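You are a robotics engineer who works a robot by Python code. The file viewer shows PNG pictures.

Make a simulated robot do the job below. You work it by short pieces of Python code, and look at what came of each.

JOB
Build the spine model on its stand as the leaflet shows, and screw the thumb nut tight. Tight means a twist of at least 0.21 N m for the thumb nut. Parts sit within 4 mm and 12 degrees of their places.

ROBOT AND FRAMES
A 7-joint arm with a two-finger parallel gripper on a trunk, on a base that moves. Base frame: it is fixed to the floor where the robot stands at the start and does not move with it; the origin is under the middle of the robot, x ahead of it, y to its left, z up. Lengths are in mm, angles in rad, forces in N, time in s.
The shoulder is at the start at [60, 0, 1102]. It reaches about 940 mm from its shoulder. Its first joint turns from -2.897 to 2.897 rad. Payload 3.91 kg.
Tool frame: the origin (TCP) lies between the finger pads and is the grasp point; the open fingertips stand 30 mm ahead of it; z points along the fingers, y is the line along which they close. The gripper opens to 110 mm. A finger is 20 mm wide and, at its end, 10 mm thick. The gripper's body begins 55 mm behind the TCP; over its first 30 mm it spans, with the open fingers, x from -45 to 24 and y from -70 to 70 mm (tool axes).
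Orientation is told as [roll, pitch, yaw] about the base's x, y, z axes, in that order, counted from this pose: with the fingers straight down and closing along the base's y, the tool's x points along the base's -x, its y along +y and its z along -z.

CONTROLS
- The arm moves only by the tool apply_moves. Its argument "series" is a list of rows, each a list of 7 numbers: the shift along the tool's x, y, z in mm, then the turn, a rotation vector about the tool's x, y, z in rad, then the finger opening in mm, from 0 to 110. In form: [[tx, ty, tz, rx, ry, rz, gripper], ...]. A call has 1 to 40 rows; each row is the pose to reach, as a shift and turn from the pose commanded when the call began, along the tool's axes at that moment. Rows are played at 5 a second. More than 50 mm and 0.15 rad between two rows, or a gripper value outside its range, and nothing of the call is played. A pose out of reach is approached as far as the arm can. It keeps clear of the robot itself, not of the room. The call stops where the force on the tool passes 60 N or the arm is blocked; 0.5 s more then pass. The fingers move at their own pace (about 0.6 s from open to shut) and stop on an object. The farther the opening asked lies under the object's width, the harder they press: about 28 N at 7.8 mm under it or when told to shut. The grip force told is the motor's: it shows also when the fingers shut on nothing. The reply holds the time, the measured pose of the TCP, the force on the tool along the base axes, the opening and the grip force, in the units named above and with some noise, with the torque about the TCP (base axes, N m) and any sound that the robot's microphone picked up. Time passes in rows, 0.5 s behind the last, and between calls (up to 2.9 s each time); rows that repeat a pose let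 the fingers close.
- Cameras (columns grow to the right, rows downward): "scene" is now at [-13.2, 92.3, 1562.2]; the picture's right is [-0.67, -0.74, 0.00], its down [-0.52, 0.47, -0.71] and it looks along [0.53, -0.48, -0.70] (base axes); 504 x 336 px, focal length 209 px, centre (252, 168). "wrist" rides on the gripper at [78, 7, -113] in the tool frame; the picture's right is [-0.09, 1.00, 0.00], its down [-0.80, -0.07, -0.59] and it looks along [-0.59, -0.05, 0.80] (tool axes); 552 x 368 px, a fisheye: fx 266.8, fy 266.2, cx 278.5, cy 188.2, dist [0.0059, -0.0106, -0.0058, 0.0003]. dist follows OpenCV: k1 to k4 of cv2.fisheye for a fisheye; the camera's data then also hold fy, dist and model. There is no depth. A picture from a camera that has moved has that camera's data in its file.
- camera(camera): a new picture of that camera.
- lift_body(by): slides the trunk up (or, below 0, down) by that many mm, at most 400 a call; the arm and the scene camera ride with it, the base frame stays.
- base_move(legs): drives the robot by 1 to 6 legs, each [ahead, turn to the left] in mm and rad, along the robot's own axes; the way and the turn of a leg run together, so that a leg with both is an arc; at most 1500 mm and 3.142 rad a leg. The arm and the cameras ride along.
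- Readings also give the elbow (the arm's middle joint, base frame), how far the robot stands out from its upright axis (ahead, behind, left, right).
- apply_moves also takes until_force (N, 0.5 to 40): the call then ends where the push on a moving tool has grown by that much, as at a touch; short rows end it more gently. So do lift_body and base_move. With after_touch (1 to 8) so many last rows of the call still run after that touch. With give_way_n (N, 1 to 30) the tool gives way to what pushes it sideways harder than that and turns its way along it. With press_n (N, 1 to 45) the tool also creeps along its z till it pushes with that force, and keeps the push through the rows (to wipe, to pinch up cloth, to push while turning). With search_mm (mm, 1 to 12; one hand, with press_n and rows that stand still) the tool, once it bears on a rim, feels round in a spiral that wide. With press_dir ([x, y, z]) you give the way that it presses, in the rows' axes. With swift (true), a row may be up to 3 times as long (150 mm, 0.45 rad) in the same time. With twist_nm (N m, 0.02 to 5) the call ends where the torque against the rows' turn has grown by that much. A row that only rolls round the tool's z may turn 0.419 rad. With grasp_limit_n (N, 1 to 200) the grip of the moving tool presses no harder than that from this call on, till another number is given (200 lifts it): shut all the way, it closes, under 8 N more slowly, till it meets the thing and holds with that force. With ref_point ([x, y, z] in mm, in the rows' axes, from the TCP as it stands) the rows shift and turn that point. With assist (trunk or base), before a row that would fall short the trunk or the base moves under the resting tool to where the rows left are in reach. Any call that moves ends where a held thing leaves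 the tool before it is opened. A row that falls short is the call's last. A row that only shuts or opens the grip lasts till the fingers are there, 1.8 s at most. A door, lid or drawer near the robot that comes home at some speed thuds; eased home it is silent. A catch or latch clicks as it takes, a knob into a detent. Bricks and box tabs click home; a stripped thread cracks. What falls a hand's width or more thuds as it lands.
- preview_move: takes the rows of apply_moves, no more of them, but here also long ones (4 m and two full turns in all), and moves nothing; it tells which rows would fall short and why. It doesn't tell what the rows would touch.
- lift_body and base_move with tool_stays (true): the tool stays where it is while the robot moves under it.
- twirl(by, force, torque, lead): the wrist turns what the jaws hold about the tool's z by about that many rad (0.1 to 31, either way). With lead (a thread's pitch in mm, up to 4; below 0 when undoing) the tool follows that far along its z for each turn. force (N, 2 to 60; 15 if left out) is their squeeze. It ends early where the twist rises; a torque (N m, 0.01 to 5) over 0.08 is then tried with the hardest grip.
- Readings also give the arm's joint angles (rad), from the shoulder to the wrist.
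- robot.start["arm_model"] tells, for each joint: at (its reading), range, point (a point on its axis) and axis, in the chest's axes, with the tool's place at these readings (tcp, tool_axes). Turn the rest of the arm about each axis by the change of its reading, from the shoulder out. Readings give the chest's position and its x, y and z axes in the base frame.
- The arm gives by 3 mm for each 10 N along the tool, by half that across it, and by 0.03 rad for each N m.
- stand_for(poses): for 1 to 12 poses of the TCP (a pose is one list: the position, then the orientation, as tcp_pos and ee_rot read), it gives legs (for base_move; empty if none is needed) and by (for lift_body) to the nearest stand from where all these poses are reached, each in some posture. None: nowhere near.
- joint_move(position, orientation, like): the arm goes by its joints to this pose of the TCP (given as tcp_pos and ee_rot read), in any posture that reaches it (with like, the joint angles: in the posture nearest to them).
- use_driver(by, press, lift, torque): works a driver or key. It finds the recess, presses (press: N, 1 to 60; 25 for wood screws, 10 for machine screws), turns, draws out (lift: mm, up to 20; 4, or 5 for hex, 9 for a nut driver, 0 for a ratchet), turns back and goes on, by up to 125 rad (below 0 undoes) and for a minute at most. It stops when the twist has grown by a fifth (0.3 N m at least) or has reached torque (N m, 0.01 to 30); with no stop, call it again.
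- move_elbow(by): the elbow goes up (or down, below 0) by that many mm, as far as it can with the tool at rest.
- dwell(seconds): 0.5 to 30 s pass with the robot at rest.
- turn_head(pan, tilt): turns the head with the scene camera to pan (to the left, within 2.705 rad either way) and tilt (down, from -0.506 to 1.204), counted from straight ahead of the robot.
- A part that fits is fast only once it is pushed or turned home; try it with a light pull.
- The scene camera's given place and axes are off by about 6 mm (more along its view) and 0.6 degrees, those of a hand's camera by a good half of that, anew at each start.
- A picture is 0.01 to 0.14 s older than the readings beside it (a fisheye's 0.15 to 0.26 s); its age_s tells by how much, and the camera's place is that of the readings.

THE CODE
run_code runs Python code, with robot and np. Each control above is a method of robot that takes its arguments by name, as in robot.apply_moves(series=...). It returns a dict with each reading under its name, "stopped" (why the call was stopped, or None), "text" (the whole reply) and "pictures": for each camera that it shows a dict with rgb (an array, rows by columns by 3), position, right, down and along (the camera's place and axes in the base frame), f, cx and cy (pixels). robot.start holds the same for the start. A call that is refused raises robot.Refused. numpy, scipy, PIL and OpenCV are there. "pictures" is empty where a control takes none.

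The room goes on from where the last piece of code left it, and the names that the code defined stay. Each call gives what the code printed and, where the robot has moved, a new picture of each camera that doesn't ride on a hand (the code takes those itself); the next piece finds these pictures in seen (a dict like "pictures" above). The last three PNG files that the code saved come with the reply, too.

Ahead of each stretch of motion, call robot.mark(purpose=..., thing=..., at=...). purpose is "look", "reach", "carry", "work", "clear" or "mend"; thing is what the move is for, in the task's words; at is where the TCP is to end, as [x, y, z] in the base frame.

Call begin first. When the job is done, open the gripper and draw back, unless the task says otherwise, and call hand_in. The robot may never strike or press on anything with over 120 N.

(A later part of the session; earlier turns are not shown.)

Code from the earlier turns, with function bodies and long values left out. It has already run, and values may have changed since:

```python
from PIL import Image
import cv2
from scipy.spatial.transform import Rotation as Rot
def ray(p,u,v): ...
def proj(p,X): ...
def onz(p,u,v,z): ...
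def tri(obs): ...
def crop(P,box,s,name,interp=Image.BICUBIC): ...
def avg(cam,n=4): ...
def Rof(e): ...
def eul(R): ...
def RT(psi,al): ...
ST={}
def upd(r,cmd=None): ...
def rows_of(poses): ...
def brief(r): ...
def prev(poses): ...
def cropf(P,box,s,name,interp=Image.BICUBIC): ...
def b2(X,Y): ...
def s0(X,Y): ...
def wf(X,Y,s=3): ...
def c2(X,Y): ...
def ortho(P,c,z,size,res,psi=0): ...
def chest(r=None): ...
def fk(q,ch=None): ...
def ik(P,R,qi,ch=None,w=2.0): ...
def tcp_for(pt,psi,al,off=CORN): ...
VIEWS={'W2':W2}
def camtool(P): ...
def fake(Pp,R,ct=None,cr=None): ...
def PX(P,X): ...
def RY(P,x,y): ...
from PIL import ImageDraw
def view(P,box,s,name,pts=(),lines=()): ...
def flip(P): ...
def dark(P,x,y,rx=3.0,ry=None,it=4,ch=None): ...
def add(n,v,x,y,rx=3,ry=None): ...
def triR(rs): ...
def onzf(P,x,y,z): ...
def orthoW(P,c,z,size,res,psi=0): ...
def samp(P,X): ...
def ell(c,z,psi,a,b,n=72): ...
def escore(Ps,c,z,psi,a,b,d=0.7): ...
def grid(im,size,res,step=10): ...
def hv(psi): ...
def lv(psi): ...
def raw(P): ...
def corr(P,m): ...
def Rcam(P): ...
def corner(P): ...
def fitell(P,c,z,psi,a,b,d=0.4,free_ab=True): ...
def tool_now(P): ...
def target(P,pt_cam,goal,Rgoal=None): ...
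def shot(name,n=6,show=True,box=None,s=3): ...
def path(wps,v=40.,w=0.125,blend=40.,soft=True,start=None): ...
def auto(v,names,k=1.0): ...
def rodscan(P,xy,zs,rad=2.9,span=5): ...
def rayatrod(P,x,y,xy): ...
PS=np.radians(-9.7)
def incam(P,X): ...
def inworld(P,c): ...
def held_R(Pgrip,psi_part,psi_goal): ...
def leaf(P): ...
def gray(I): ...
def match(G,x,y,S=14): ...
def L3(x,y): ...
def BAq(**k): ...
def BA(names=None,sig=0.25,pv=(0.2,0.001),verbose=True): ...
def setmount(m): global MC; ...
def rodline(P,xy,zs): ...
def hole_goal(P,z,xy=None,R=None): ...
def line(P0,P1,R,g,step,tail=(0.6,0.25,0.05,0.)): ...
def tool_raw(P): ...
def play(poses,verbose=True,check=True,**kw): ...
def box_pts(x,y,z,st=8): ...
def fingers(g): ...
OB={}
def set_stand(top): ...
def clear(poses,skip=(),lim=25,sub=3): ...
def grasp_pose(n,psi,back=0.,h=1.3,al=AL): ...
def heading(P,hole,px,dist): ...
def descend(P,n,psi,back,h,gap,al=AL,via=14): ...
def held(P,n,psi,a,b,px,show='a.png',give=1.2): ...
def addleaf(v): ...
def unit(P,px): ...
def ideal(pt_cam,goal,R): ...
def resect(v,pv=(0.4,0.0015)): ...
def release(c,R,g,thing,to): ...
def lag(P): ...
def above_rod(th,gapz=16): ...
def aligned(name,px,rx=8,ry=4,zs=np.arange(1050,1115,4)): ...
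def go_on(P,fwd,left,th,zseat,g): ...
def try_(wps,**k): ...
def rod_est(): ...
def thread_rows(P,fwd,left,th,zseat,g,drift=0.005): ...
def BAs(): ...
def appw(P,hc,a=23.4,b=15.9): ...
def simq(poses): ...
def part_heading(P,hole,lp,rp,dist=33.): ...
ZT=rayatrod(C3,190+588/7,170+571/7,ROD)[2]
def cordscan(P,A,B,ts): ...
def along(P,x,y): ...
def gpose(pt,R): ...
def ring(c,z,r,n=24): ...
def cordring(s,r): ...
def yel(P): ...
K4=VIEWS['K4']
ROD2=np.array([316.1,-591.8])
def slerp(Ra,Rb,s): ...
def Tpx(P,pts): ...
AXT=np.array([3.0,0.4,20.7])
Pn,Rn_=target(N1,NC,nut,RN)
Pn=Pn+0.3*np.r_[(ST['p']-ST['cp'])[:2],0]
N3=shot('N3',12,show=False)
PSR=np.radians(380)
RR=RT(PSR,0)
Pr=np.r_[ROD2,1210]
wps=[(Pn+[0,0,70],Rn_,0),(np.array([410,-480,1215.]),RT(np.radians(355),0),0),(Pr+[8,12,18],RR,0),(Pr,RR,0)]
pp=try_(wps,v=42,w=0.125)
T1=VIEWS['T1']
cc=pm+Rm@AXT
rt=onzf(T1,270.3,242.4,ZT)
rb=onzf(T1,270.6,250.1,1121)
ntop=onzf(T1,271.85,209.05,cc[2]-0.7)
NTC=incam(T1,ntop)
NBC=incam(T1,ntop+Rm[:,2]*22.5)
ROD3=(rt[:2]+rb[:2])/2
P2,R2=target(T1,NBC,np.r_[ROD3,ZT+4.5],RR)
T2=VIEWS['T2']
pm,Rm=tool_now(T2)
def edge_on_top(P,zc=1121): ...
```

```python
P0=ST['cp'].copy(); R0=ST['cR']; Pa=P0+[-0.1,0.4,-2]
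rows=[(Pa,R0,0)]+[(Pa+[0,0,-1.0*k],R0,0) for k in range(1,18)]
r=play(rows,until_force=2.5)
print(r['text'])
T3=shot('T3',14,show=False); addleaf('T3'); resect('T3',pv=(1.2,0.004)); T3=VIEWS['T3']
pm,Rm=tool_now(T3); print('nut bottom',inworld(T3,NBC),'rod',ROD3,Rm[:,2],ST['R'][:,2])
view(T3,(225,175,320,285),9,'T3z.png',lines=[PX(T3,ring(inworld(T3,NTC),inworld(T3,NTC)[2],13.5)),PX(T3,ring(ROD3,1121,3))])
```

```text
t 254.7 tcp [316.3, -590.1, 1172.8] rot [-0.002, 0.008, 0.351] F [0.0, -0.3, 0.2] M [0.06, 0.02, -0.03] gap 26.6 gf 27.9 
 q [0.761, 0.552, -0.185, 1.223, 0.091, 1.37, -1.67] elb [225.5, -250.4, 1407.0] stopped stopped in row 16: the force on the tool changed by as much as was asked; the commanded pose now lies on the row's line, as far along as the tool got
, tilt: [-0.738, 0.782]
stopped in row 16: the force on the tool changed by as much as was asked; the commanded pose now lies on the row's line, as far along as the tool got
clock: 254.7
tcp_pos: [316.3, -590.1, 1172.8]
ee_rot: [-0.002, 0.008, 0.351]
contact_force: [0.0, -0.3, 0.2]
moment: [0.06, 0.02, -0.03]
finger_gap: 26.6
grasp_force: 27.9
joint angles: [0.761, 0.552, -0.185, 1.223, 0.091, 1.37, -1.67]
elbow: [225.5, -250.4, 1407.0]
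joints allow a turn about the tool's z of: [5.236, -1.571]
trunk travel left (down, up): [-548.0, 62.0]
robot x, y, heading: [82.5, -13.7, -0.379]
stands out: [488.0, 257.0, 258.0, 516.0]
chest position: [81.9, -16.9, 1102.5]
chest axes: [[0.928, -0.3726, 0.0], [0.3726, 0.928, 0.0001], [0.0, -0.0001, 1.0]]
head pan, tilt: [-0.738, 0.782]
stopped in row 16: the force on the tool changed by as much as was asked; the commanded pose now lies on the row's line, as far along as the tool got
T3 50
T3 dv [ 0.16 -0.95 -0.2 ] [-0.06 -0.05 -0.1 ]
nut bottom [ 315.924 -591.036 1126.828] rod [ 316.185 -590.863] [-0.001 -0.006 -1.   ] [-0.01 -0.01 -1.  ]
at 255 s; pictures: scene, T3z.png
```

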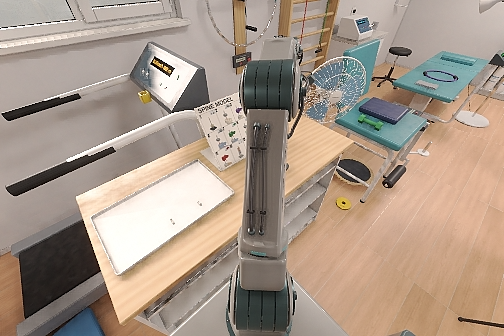

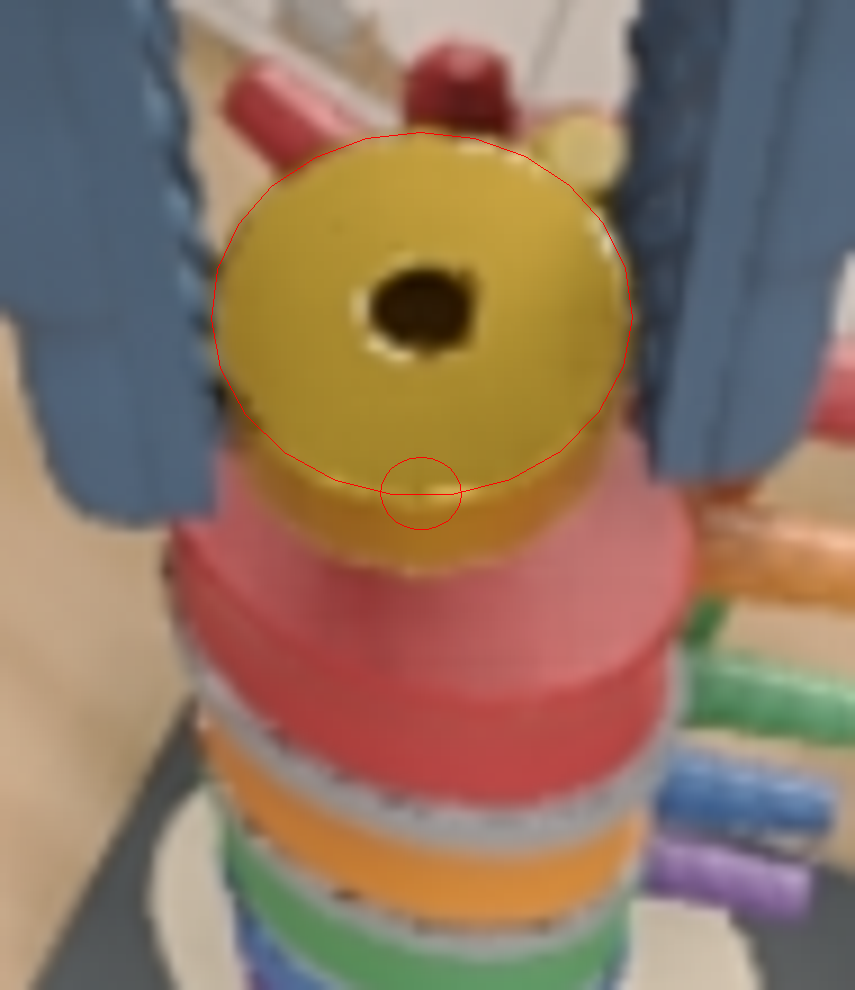

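```python
robot.mark(purpose='work',thing='thumb nut',at=np.round(ST['p']+[0,0,-6]).tolist())
z_before=inworld(T3,NTC)[2]
r=robot.twirl(by=12.6,lead=1.0,force=15)
upd(r); ST['g']=r['finger_gap']; print(r['text'])
T4=shot('T4',12,show=False)
view(T4,(225,165,320,275),9,'T4z.png',lines=[PX(T4,ring(inworld(T4,NTC),inworld(T4,NTC)[2],13.5))])
view(T4,(0,100,552,368),3,'T4f.png'); print(inworld(T4,NTC),z_before)
```

```text
clock: 291.1
tcp_pos: [317.9, -591.7, 1168.5]
ee_rot: [-0.007, -0.009, -2.83]
contact_force: [0.0, 0.5, -0.7]
mean force: [0.1, 0.06, -0.04]
moment: [0.0, 0.03, -0.03]
finger_gap: 41.6
grasp_force: 0.1
joint angles: [0.506, 0.621, -0.632, 1.216, 0.346, 1.415, 1.347]
elbow: [277.0, -243.8, 1396.7]
trunk travel left (down, up): [-548.0, 62.0]
robot x, y, heading: [82.5, -13.7, -0.379]
stands out: [524.0, 257.0, 258.0, 505.0]
chest position: [82.0, -16.9, 1102.5]
chest axes: [[0.928, -0.3726, -0.0001], [0.3726, 0.928, 0.0001], [0.0, -0.0001, 1.0]]
head pan, tilt: [-0.738, 0.782]
fingers rolled: 12.601
strokes: 5
[ 315.641 -591.292 1148.549] 1149.3274063526358
at 291 s; pictures: scene, T4z.png, T4f.png
```

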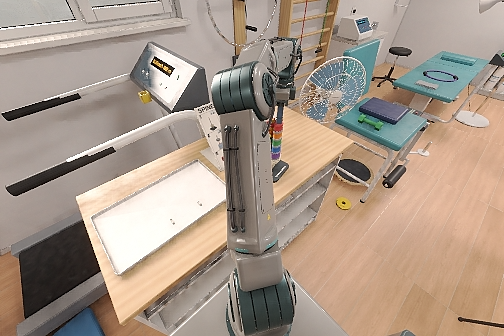

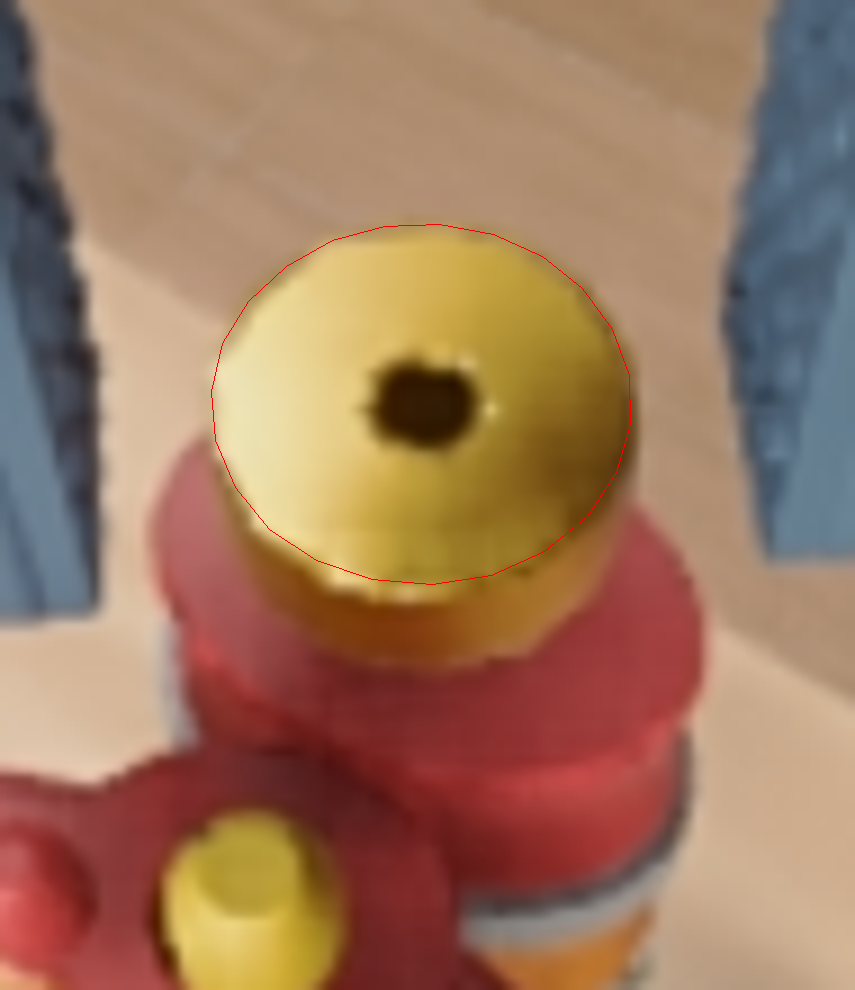

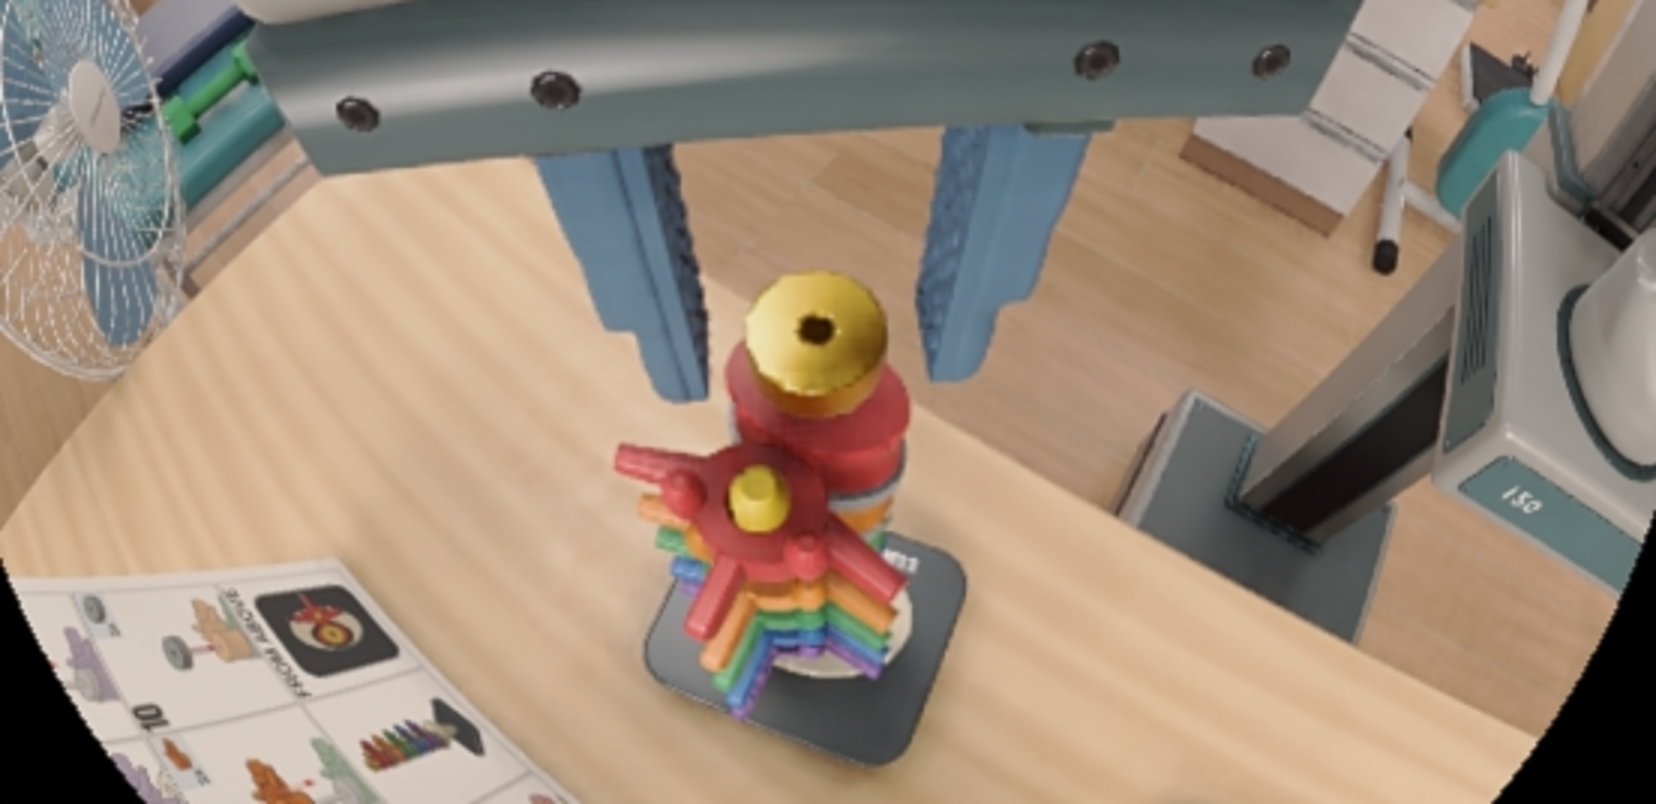

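```python
addleaf('T4'); resect('T4',pv=(1.5,0.005)); T4=VIEWS['T4']
print('T3',rayatrod(T3,271.85,209.15,ROD3),'T4',rayatrod(T4,272.2,210.1,ROD3))
pm,Rm=tool_now(T4); print(pm+Rm@AXT,Rm[:,2])
def ell(c,z,a,b,n=48):
    t=np.linspace(0,2*np.pi,n); return np.r_[c,z]+np.outer(b*np.cos(t),hv(PS)[:3] if len(hv(PS))==3 else np.r_[hv(PS),0])+np.outer(a*np.sin(t),lv(PS)[:3] if len(lv(PS))==3 else np.r_[lv(PS),0])
ims=[]
for P in (T1,T3,T4):
    ims.append(view(P,(235,175,315,280),7,None,lines=[PX(P,ell(ROD3,1121,20.3,14.8))]))
W=Image.new('RGB',(sum(i.width for i in ims),ims[0].height))
x=0
for i in ims: W.paste(i,(x,0)); x+=i.width
W.save('cmp.png')
print('cord top T3',onzf(T3,289.3,191.8,1129),'T4',onzf(T4,252.7,261.7,1129))
```

```text
T4 22
T4 dv [ 0.26 -1.93  0.64] [0.06 0.04 0.06]
T3 [ 316.179 -590.842 1148.787] T4 [ 316.286 -591.316 1144.449]
[ 317.454 -591.095 1147.493] [-0.012  0.003 -1.   ]
cord top T3 [ 343.78  -595.861 1129.   ] T4 [ 344.739 -596.512 1129.   ]
at 291 s; pictures: cmp.png
```

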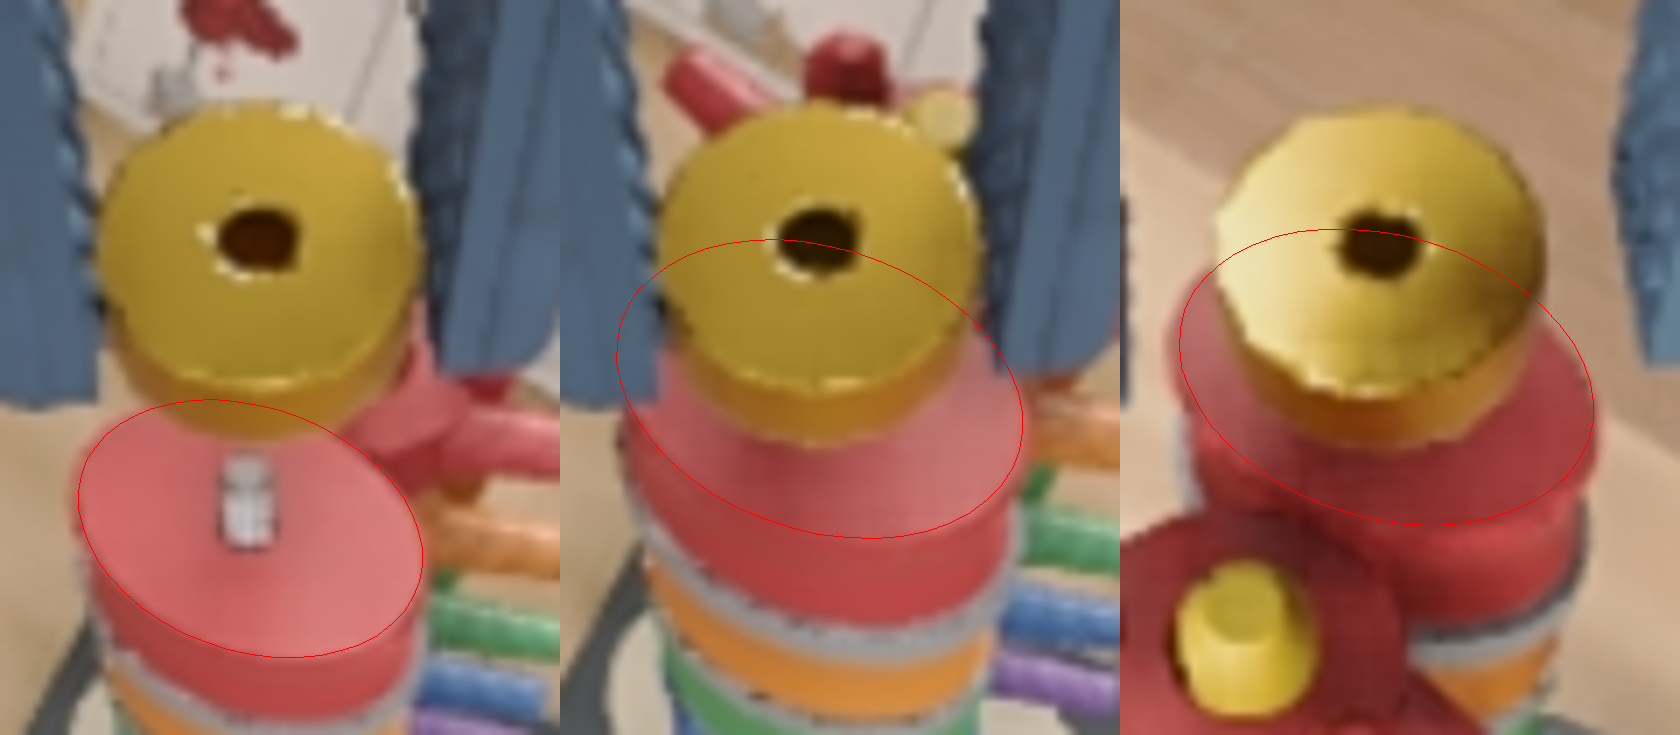

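```python
ct,res=triR([RY(T3,289.6,191.8),RY(T4,252.7,261.7),RY(K4,269.6,204.6)]); print('cord top',ct,res)
tipz=(pm+Rm@np.array([3,0.4,30]))[2]; print('fingertips',tipz)
assert tipz-4.5>ct[2]+2.5
r=robot.twirl(by=18.8,lead=1.5,force=12)
upd(r); ST['g']=r['finger_gap']; print(r['text'])
T5=shot('T5',12,show=False)
view(T5,(225,165,320,275),9,'T5z.png',lines=[PX(T5,ring(inworld(T5,NTC),inworld(T5,NTC)[2],13.5)),PX(T5,ell(ROD3,1121,20.3,14.8))])
view(T5,(0,100,552,368),3,'T5f.png'); print(inworld(T5,NTC))
```

```text
cord top [ 344.133 -596.673 1128.063] [0.736 0.286 0.839]
fingertips 1138.193450448543
clock: 358.9
tcp_pos: [318.8, -590.6, 1166.4]
ee_rot: [-0.006, -0.012, -2.748]
contact_force: [-0.6, -0.1, 0.0]
mean force: [0.15, 0.13, -0.05]
moment: [-0.01, 0.01, 0.01]
finger_gap: 42.6
grasp_force: 0.1
joint angles: [0.55, 0.604, -0.545, 1.225, 0.29, 1.396, 1.302]
elbow: [269.0, -241.7, 1399.4]
trunk travel left (down, up): [-548.0, 62.0]
robot x, y, heading: [82.5, -13.7, -0.379]
stands out: [521.0, 257.0, 258.0, 503.0]
chest position: [82.0, -16.9, 1102.5]
chest axes: [[0.928, -0.3725, -0.0001], [0.3725, 0.928, 0.0001], [0.0, -0.0001, 1.0]]
head pan, tilt: [-0.738, 0.782]
fingers rolled: 13.509
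strokes: 9
stopped: it turns too hard, or the strokes slip, at about 0.38 N m
[ 317.091 -591.29  1144.73 ]
at 359 s; pictures: scene, T5z.png, T5f.png
```

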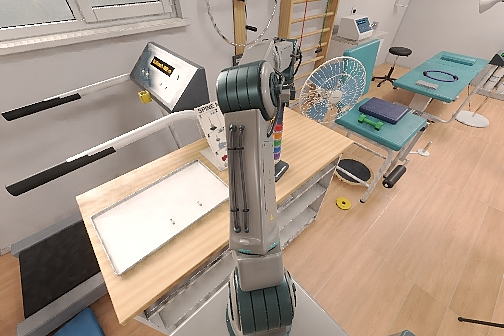

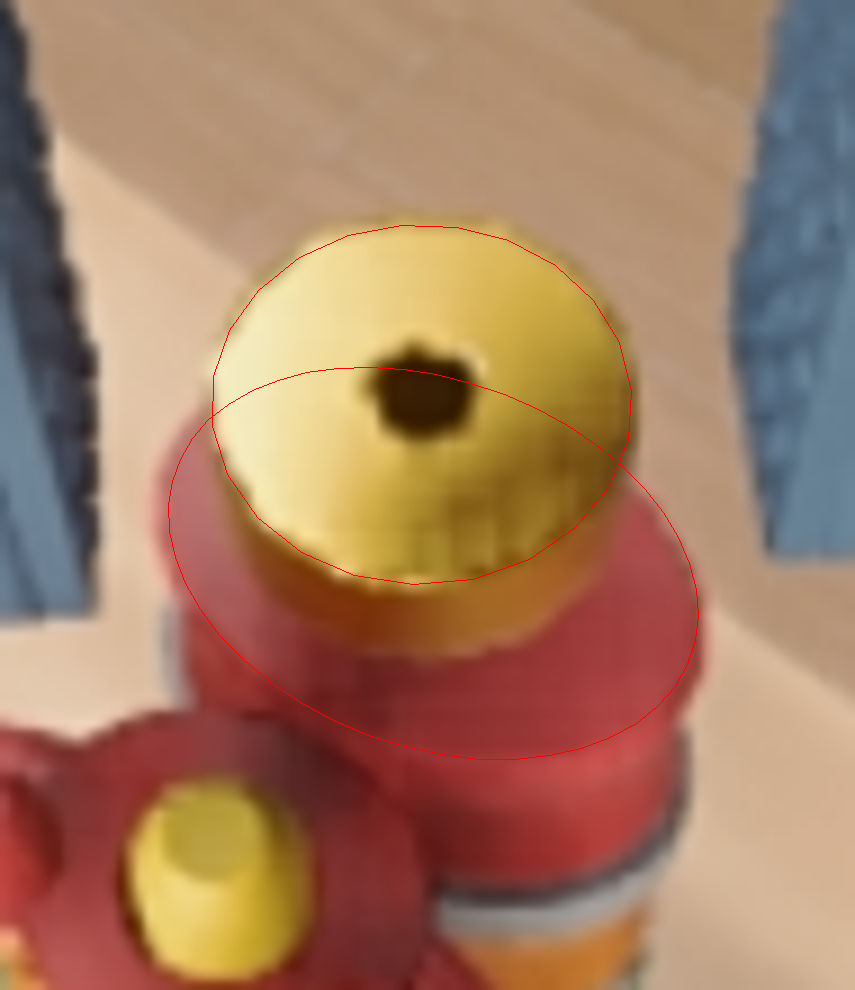

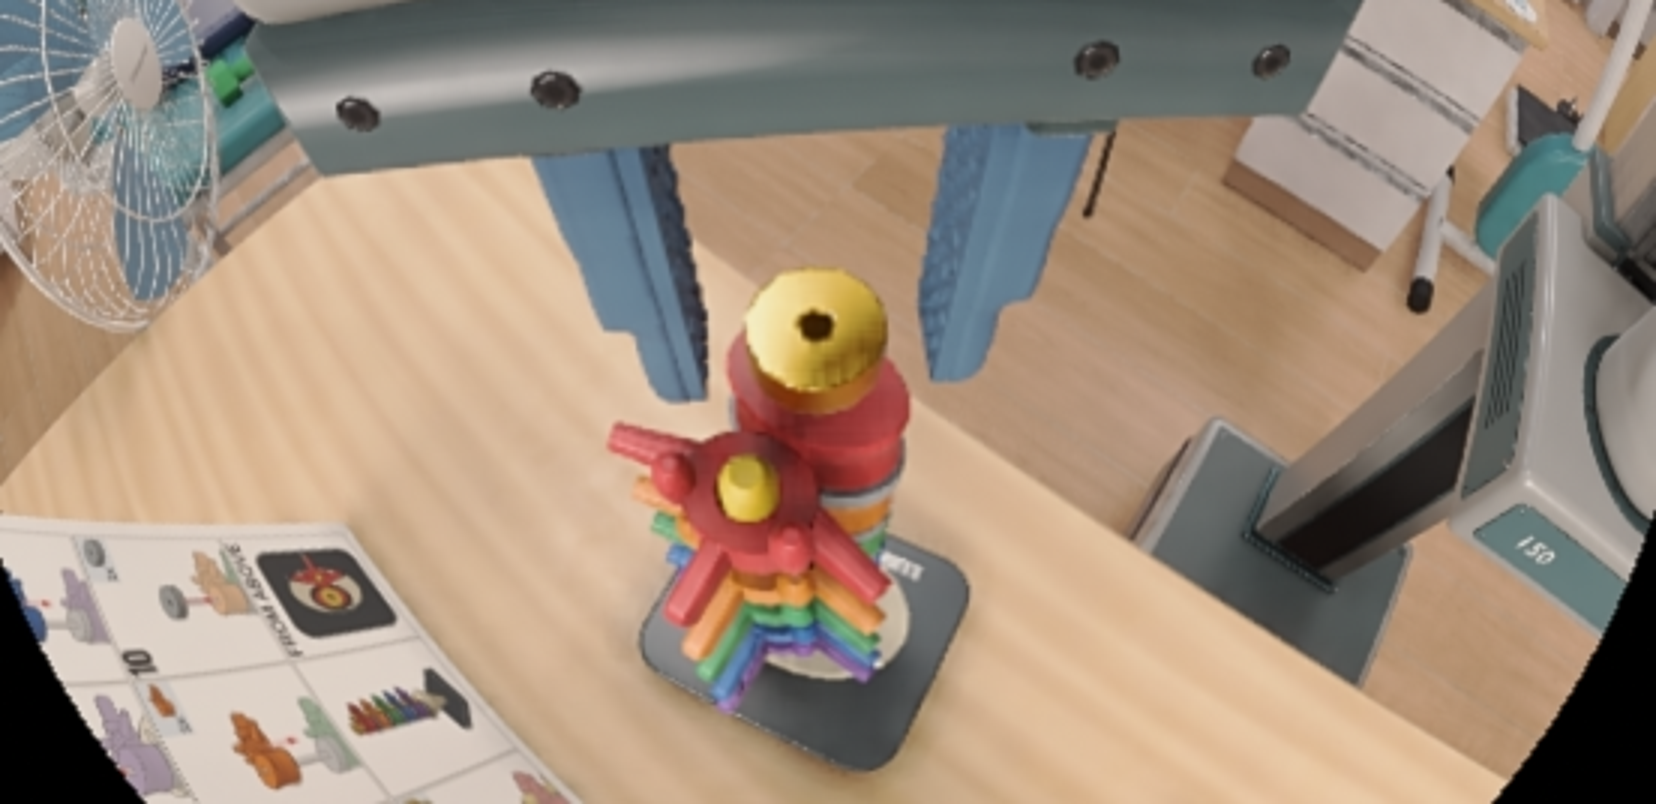

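```python
addleaf('T5'); resect('T5',pv=(1.5,0.005)); T5=VIEWS['T5']
print('nut top',rayatrod(T5,272.0,208.7,ROD3))
def topdown(P,z,half=75,s=5,c=None):
    c=ROD3+hv(PS)[:2]*15 if c is None else c
    u=np.arange(-half,half,1/s); A,Bq=np.meshgrid(u,u)
    X=np.r_[c,z]+(-Bq)[...,None]*np.r_[hv(PS)[:2],0]+(-A)[...,None]*np.r_[lv(PS)[:2],0]
    im=Image.fromarray(np.clip(samp(P,X),0,255).astype(np.uint8)); d=ImageDraw.Draw(im); n=im.width
    d.line([n/2,0,n/2,n],fill='white')
    for k in range(-3,4): d.line([0,n/2+k*20*s,n,n/2+k*20*s],fill=(255,255,255)) if k in(-3,3) else None
    return im
def row(ims,name):
    W=Image.new('RGB',(sum(i.width for i in ims),max(i.height for i in ims)));x=0
    for i in ims: W.paste(i,(x,0)); x+=i.width
    W.save(name)
row([topdown(P,872,85,3) for P in (T1,T4,T5)],'base.png')
row([topdown(P,1114,55,5) for P in (K4,T4,T5)],'top.png')
row([view(P,(235,175,315,280),7,None,lines=[PX(P,ell(ROD3,1121,20.6,15))]) for P in (T4,T5)],'cmp.png')
```

```text
T5 28
T5 dv [-0.19 -0.63  0.71] [ 0.13 -0.02  0.15]
nut top [ 316.305 -591.243 1142.153]
Traceback (most recent call last):
  File "code124", line 15, in <module>
    row([topdown(P,872,85,3) for P in (T1,T4,T5)],'base.png')
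         ~~~~~~~^^^^^^^^^^^^
  File "code124", line 7, in topdown
    im=Image.fromarray(np.clip(samp(P,X),0,255).astype(np.uint8)); d=ImageDraw.Draw(im); n=im.width
                               ~~~~^^^^^
  File "code18", line 12, in samp
    return cv2.remap(P['rgb'].astype(np.float32),uv[None,:,0],uv[None,:,1],cv2.INTER_CUBIC)[0].reshape(X.shape)
           ~~~~~~~~~^^^^^^^^^^^^^^^^^^^^^^^^^^^^^^^^^^^^^^^^^^^^^^^^^^^^^^^^^^^^^^^^^^^^^^^
cv2.error: OpenCV(4.12.0) /io/opencv/modules/imgproc/src/imgwarp.cpp:1713: error: (-215:Assertion failed) dst.cols < SHRT_MAX && dst.rows < SHRT_MAX && src.cols < SHRT_MAX && src.rows < SHRT_MAX in function 'remap'
at 359 s; pictures: none, as the robot has not moved
```

```python
def topdown(P,z,half=75,s=5,c=None):
    c=ROD3+hv(PS)[:2]*15 if c is None else c
    u=np.arange(-half,half,1/s); A,Bq=np.meshgrid(u,u)
    X=np.r_[c,z]+(-Bq)[...,None]*np.r_[hv(PS)[:2],0]+(-A)[...,None]*np.r_[lv(PS)[:2],0]
    uv=(PX(P,X.reshape(-1,3))-0.5).reshape(len(u),len(u),2).astype(np.float32)
    I=cv2.remap(np.ascontiguousarray(P['rgb'][::-1,::-1]).astype(np.float32),uv[...,0],uv[...,1],cv2.INTER_CUBIC)
    im=Image.fromarray(np.clip(I,0,255).astype(np.uint8)); d=ImageDraw.Draw(im); n=im.width
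    d.line([n/2,0,n/2,n],fill='white')
    for k in (-1,1): d.line([0,n/2+k*0.8*half*s,n,n/2+k*0.8*half*s],fill='white')
    return im
row([topdown(P,872,85,3) for P in (T1,T4,T5)],'base.png')
row([topdown(P,1114,55,5) for P in (K4,T4,T5)],'top.png')
row([view(P,(235,175,315,280),7,None,lines=[PX(P,ell(ROD3,1121,20.6,15))]) for P in (T4,T5)],'cmp.png')
```

```text
at 359 s; pictures: base.png, top.png, cmp.png
```

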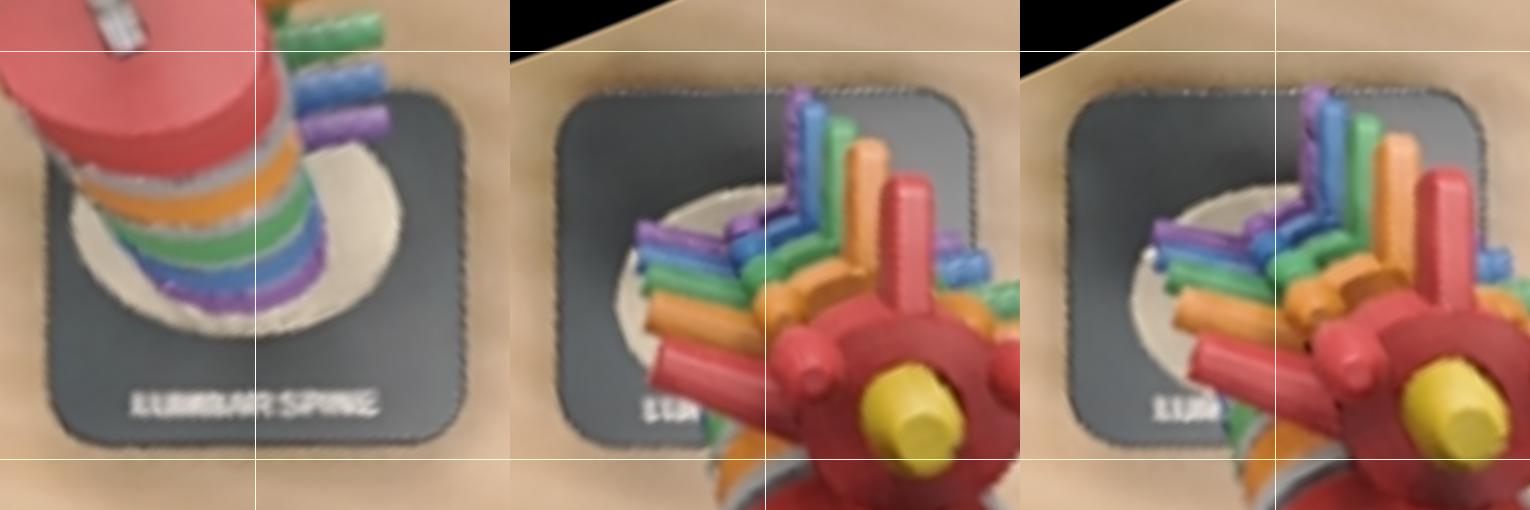

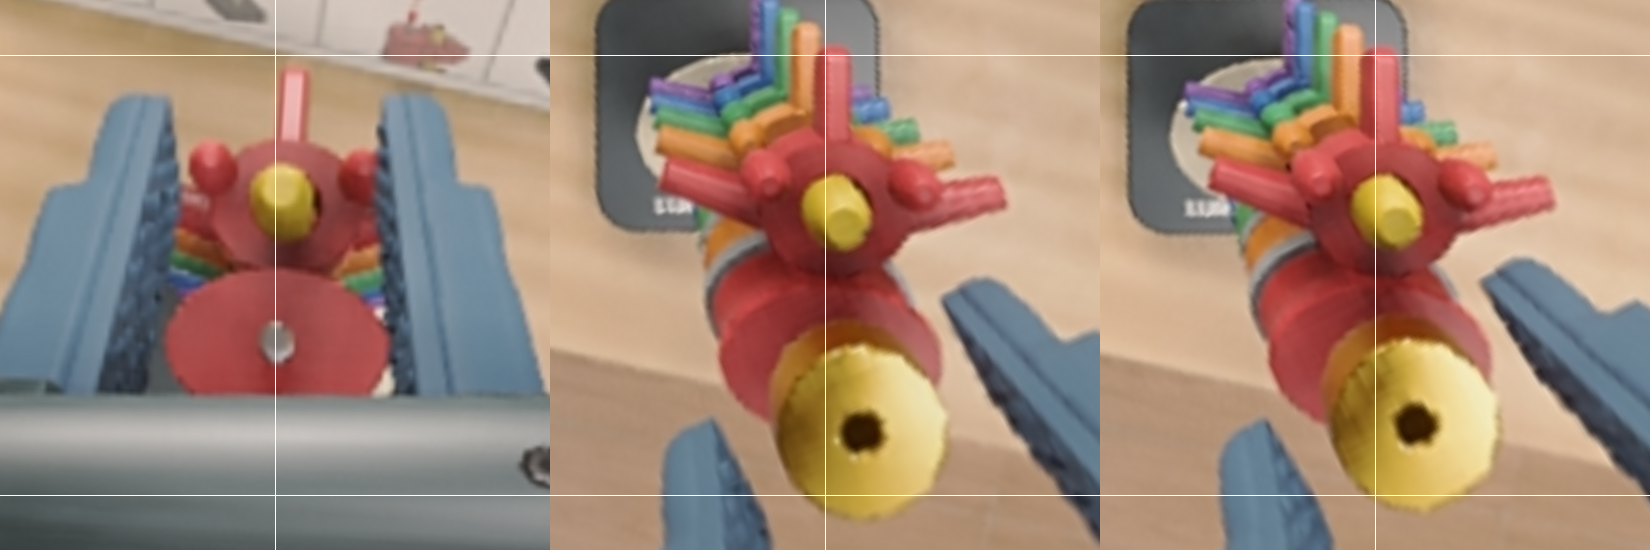

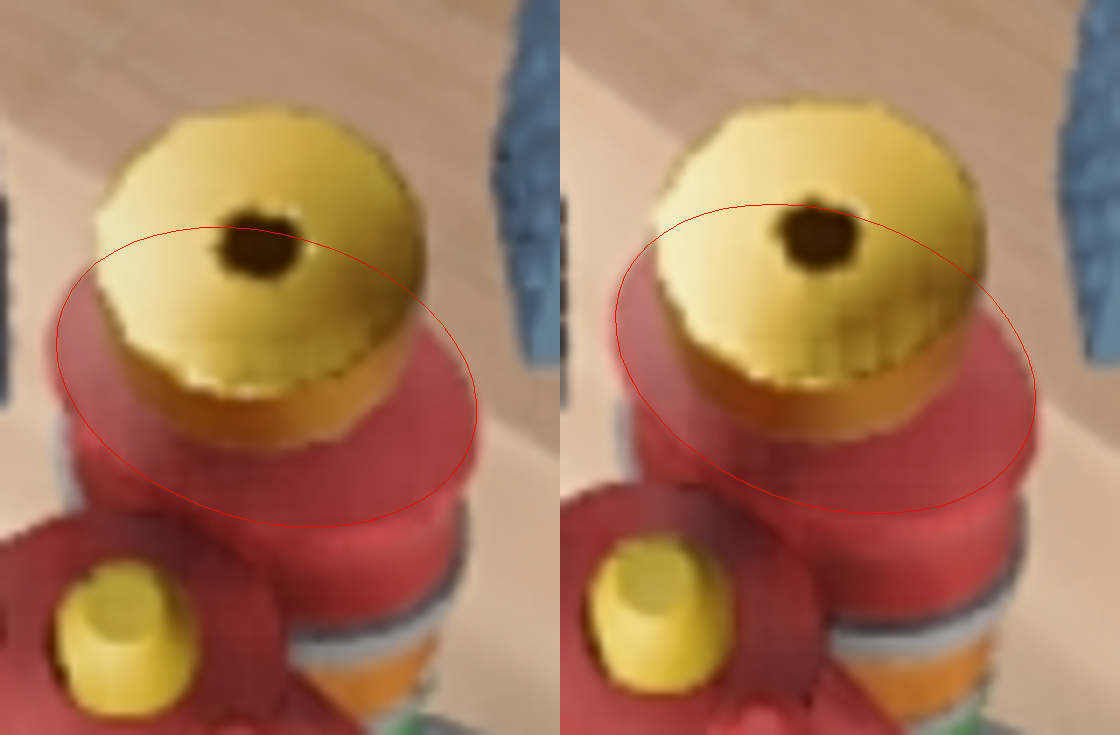

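```python
robot.mark(purpose='work',thing='thumb nut',at=np.round(ST['p']).tolist())
rows=[[0,0,0,0,0,0,0]]+[[0,0,0,0,0,0.007*k,0] for k in range(1,29)]
r=robot.apply_moves(series=rows,twist_nm=0.27,grasp_limit_n=16)
upd(r); ST['g']=0; print(r['text'])
T6=shot('T6',6,show=False)
row([view(P,(225,165,320,285),7,None) for P in (T5,T6)],'cmp.png')
```

```text
clock: 363.4
tcp_pos: [318.8, -590.5, 1166.3]
ee_rot: [-0.007, -0.011, -2.802]
contact_force: [-0.4, -0.1, 0.5]
moment: [0.07, -0.01, -0.02]
finger_gap: 26.7
grasp_force: 16.1
joint angles: [0.545, 0.606, -0.555, 1.225, 0.298, 1.398, 1.351]
elbow: [269.8, -245.1, 1398.1]
joints allow a turn about the tool's z of: [1.92, -4.712]
trunk travel left (down, up): [-548.0, 62.0]
robot x, y, heading: [82.5, -13.7, -0.379]
stands out: [524.0, 257.0, 258.0, 504.0]
chest position: [82.0, -16.8, 1102.5]
chest axes: [[0.928, -0.3725, 0.0], [0.3725, 0.928, 0.0], [0.0, 0.0, 1.0]]
head pan, tilt: [-0.738, 0.782]
stopped in row 11: the torque grew by the amount asked; the commanded pose is now the measured one
at 363 s; pictures: scene, cmp.png
```

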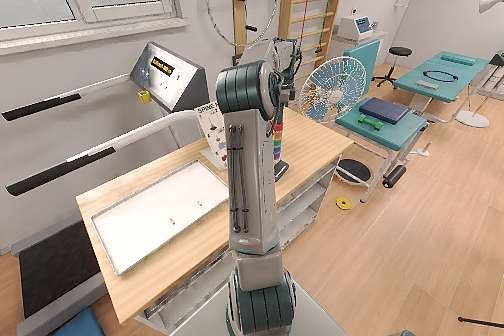

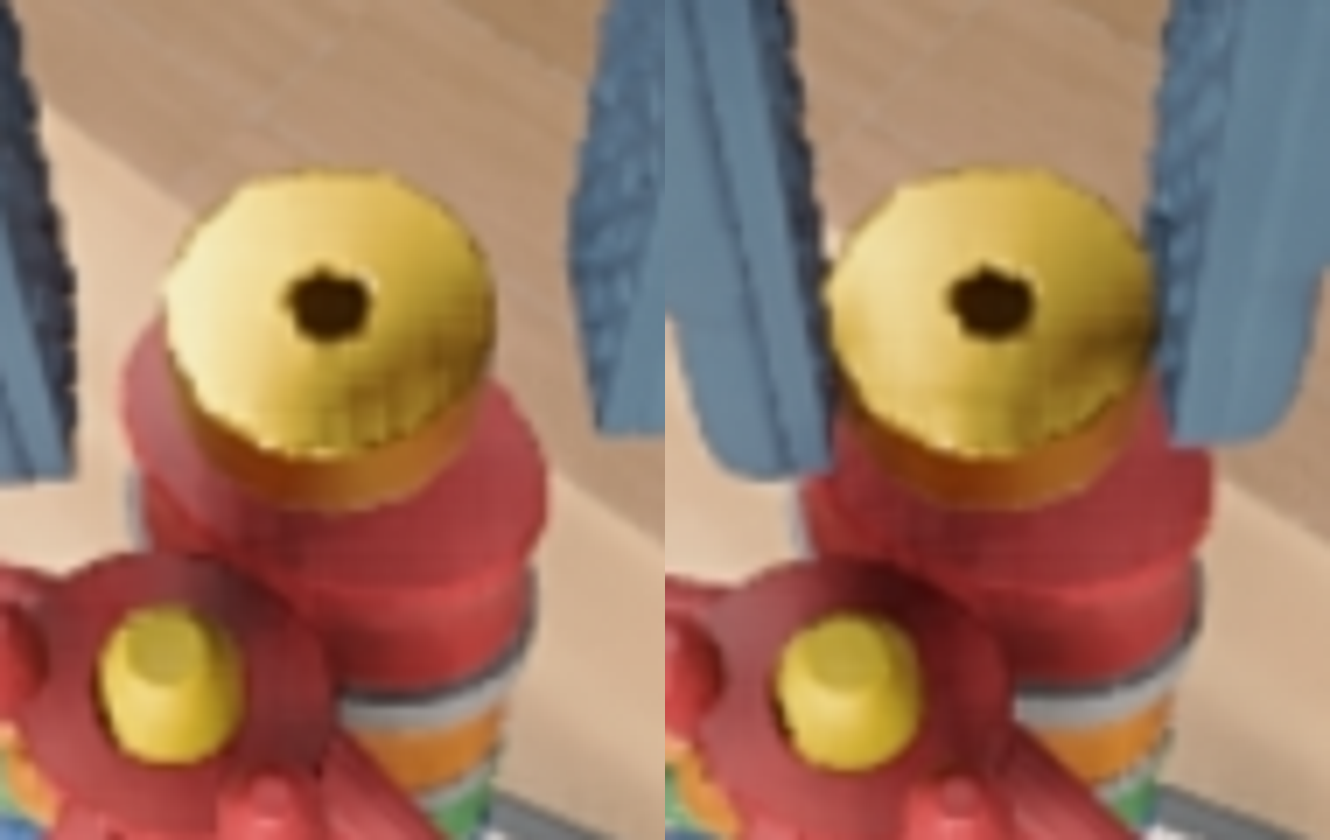

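```python
OB['nut_on']=[ROD3[0],ROD3[1],14,1144]
Pq,Rq=ST['cp'].copy(),ST['cR'].copy()
hd=np.radians(77); RE=RT(hd+np.pi,np.radians(32))
PE=np.r_[ROD3+hv(PS)[:2]*15+170*np.array([np.cos(hd),np.sin(hd)]),1135]
wps=[(Pq+[0,0,55],Rq,60),(np.r_[(ROD3*0.4+PE[:2]*0.6),1205],slerp(Rq,RE,0.6),80),(PE,RE,90)]
ST['g']=42
pp=try_(wps,v=38,w=0.125)
for P,R,g in pp: print(np.round(P),np.round(eul(R),2),round(g))
```

```text
15
close: {('fing', 'rod'): (20.4, 0), ('fing', 'stack'): (20.3, 0), ('fing', 'arches'): (13.1, 0), ('fing', 'cordtop'): (11.2, 0), ('fing', 'nut_on'): (8.0, 0)}
every row is in reach
[ 319. -590. 1185.] [-0.01 -0.01 -2.8 ] 48
[ 320. -586. 1211.] [ 0.   -0.03 -2.77] 60
[ 324. -572. 1218.] [ 0.02 -0.07 -2.69] 64
[ 330. -555. 1215.] [ 0.04 -0.13 -2.59] 67
[ 335. -537. 1212.] [ 0.06 -0.19 -2.48] 71
[ 340. -519. 1209.] [ 0.07 -0.25 -2.38] 75
[ 345. -501. 1205.] [ 0.07 -0.31 -2.27] 78
[ 351. -484. 1194.] [ 0.07 -0.37 -2.17] 81
[ 357. -466. 1176.] [ 0.05 -0.43 -2.05] 84
[ 363. -448. 1157.] [ 0.03 -0.49 -1.94] 87
[ 367. -436. 1144.] [ 0.01 -0.53 -1.85] 89
[ 369. -430. 1137.] [ 0.   -0.55 -1.81] 90
[ 369. -428. 1135.] [ 0.   -0.56 -1.8 ] 90
[ 369. -428. 1135.] [ 0.   -0.56 -1.8 ] 90
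[ 369. -428. 1135.] [ 0.   -0.56 -1.8 ] 90
at 363 s; pictures: scene
```

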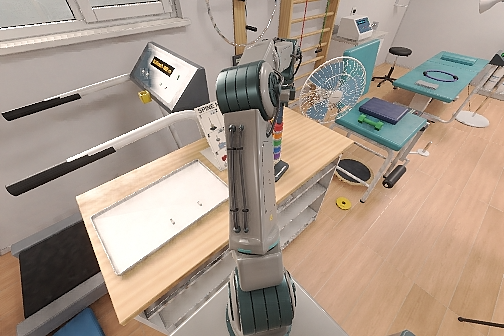

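```python
r=release(Pq,Rq,42,'thumb nut',PE)
r=play(pp)
F1=shot('F1',16,show=False)
view(F1,(100,120,452,368),4,'F1f.png')
a=PX(F1,np.r_[ROD3,1150]); b=PX(F1,np.r_[ROD3,900]); print(a,b)
view(F1,(215,int(a[1])-8,335,min(368,int(b[1])+5)),7,'F1z.png')
S=avg('scene',8); crop(S,(240,100,310,195),9,'sF1.png')
```

```text
t 367.0 tcp [421.1, -455.7, 1132.5] rot [-0.216, -0.52, -1.744] F [-0.5, -0.2, 0.4] M [-0.01, 0.03, -0.03] gap 89.4 gf 0.0 
 q [-0.04, 0.353, -0.524, 1.792, -0.459, 0.953, 1.229] elb [282.1, -110.0, 1451.5] stopped None
[319.72 118.7 ] [283.159 288.191]
at 367 s; pictures: scene, F1f.png, F1z.png, sF1.png
```

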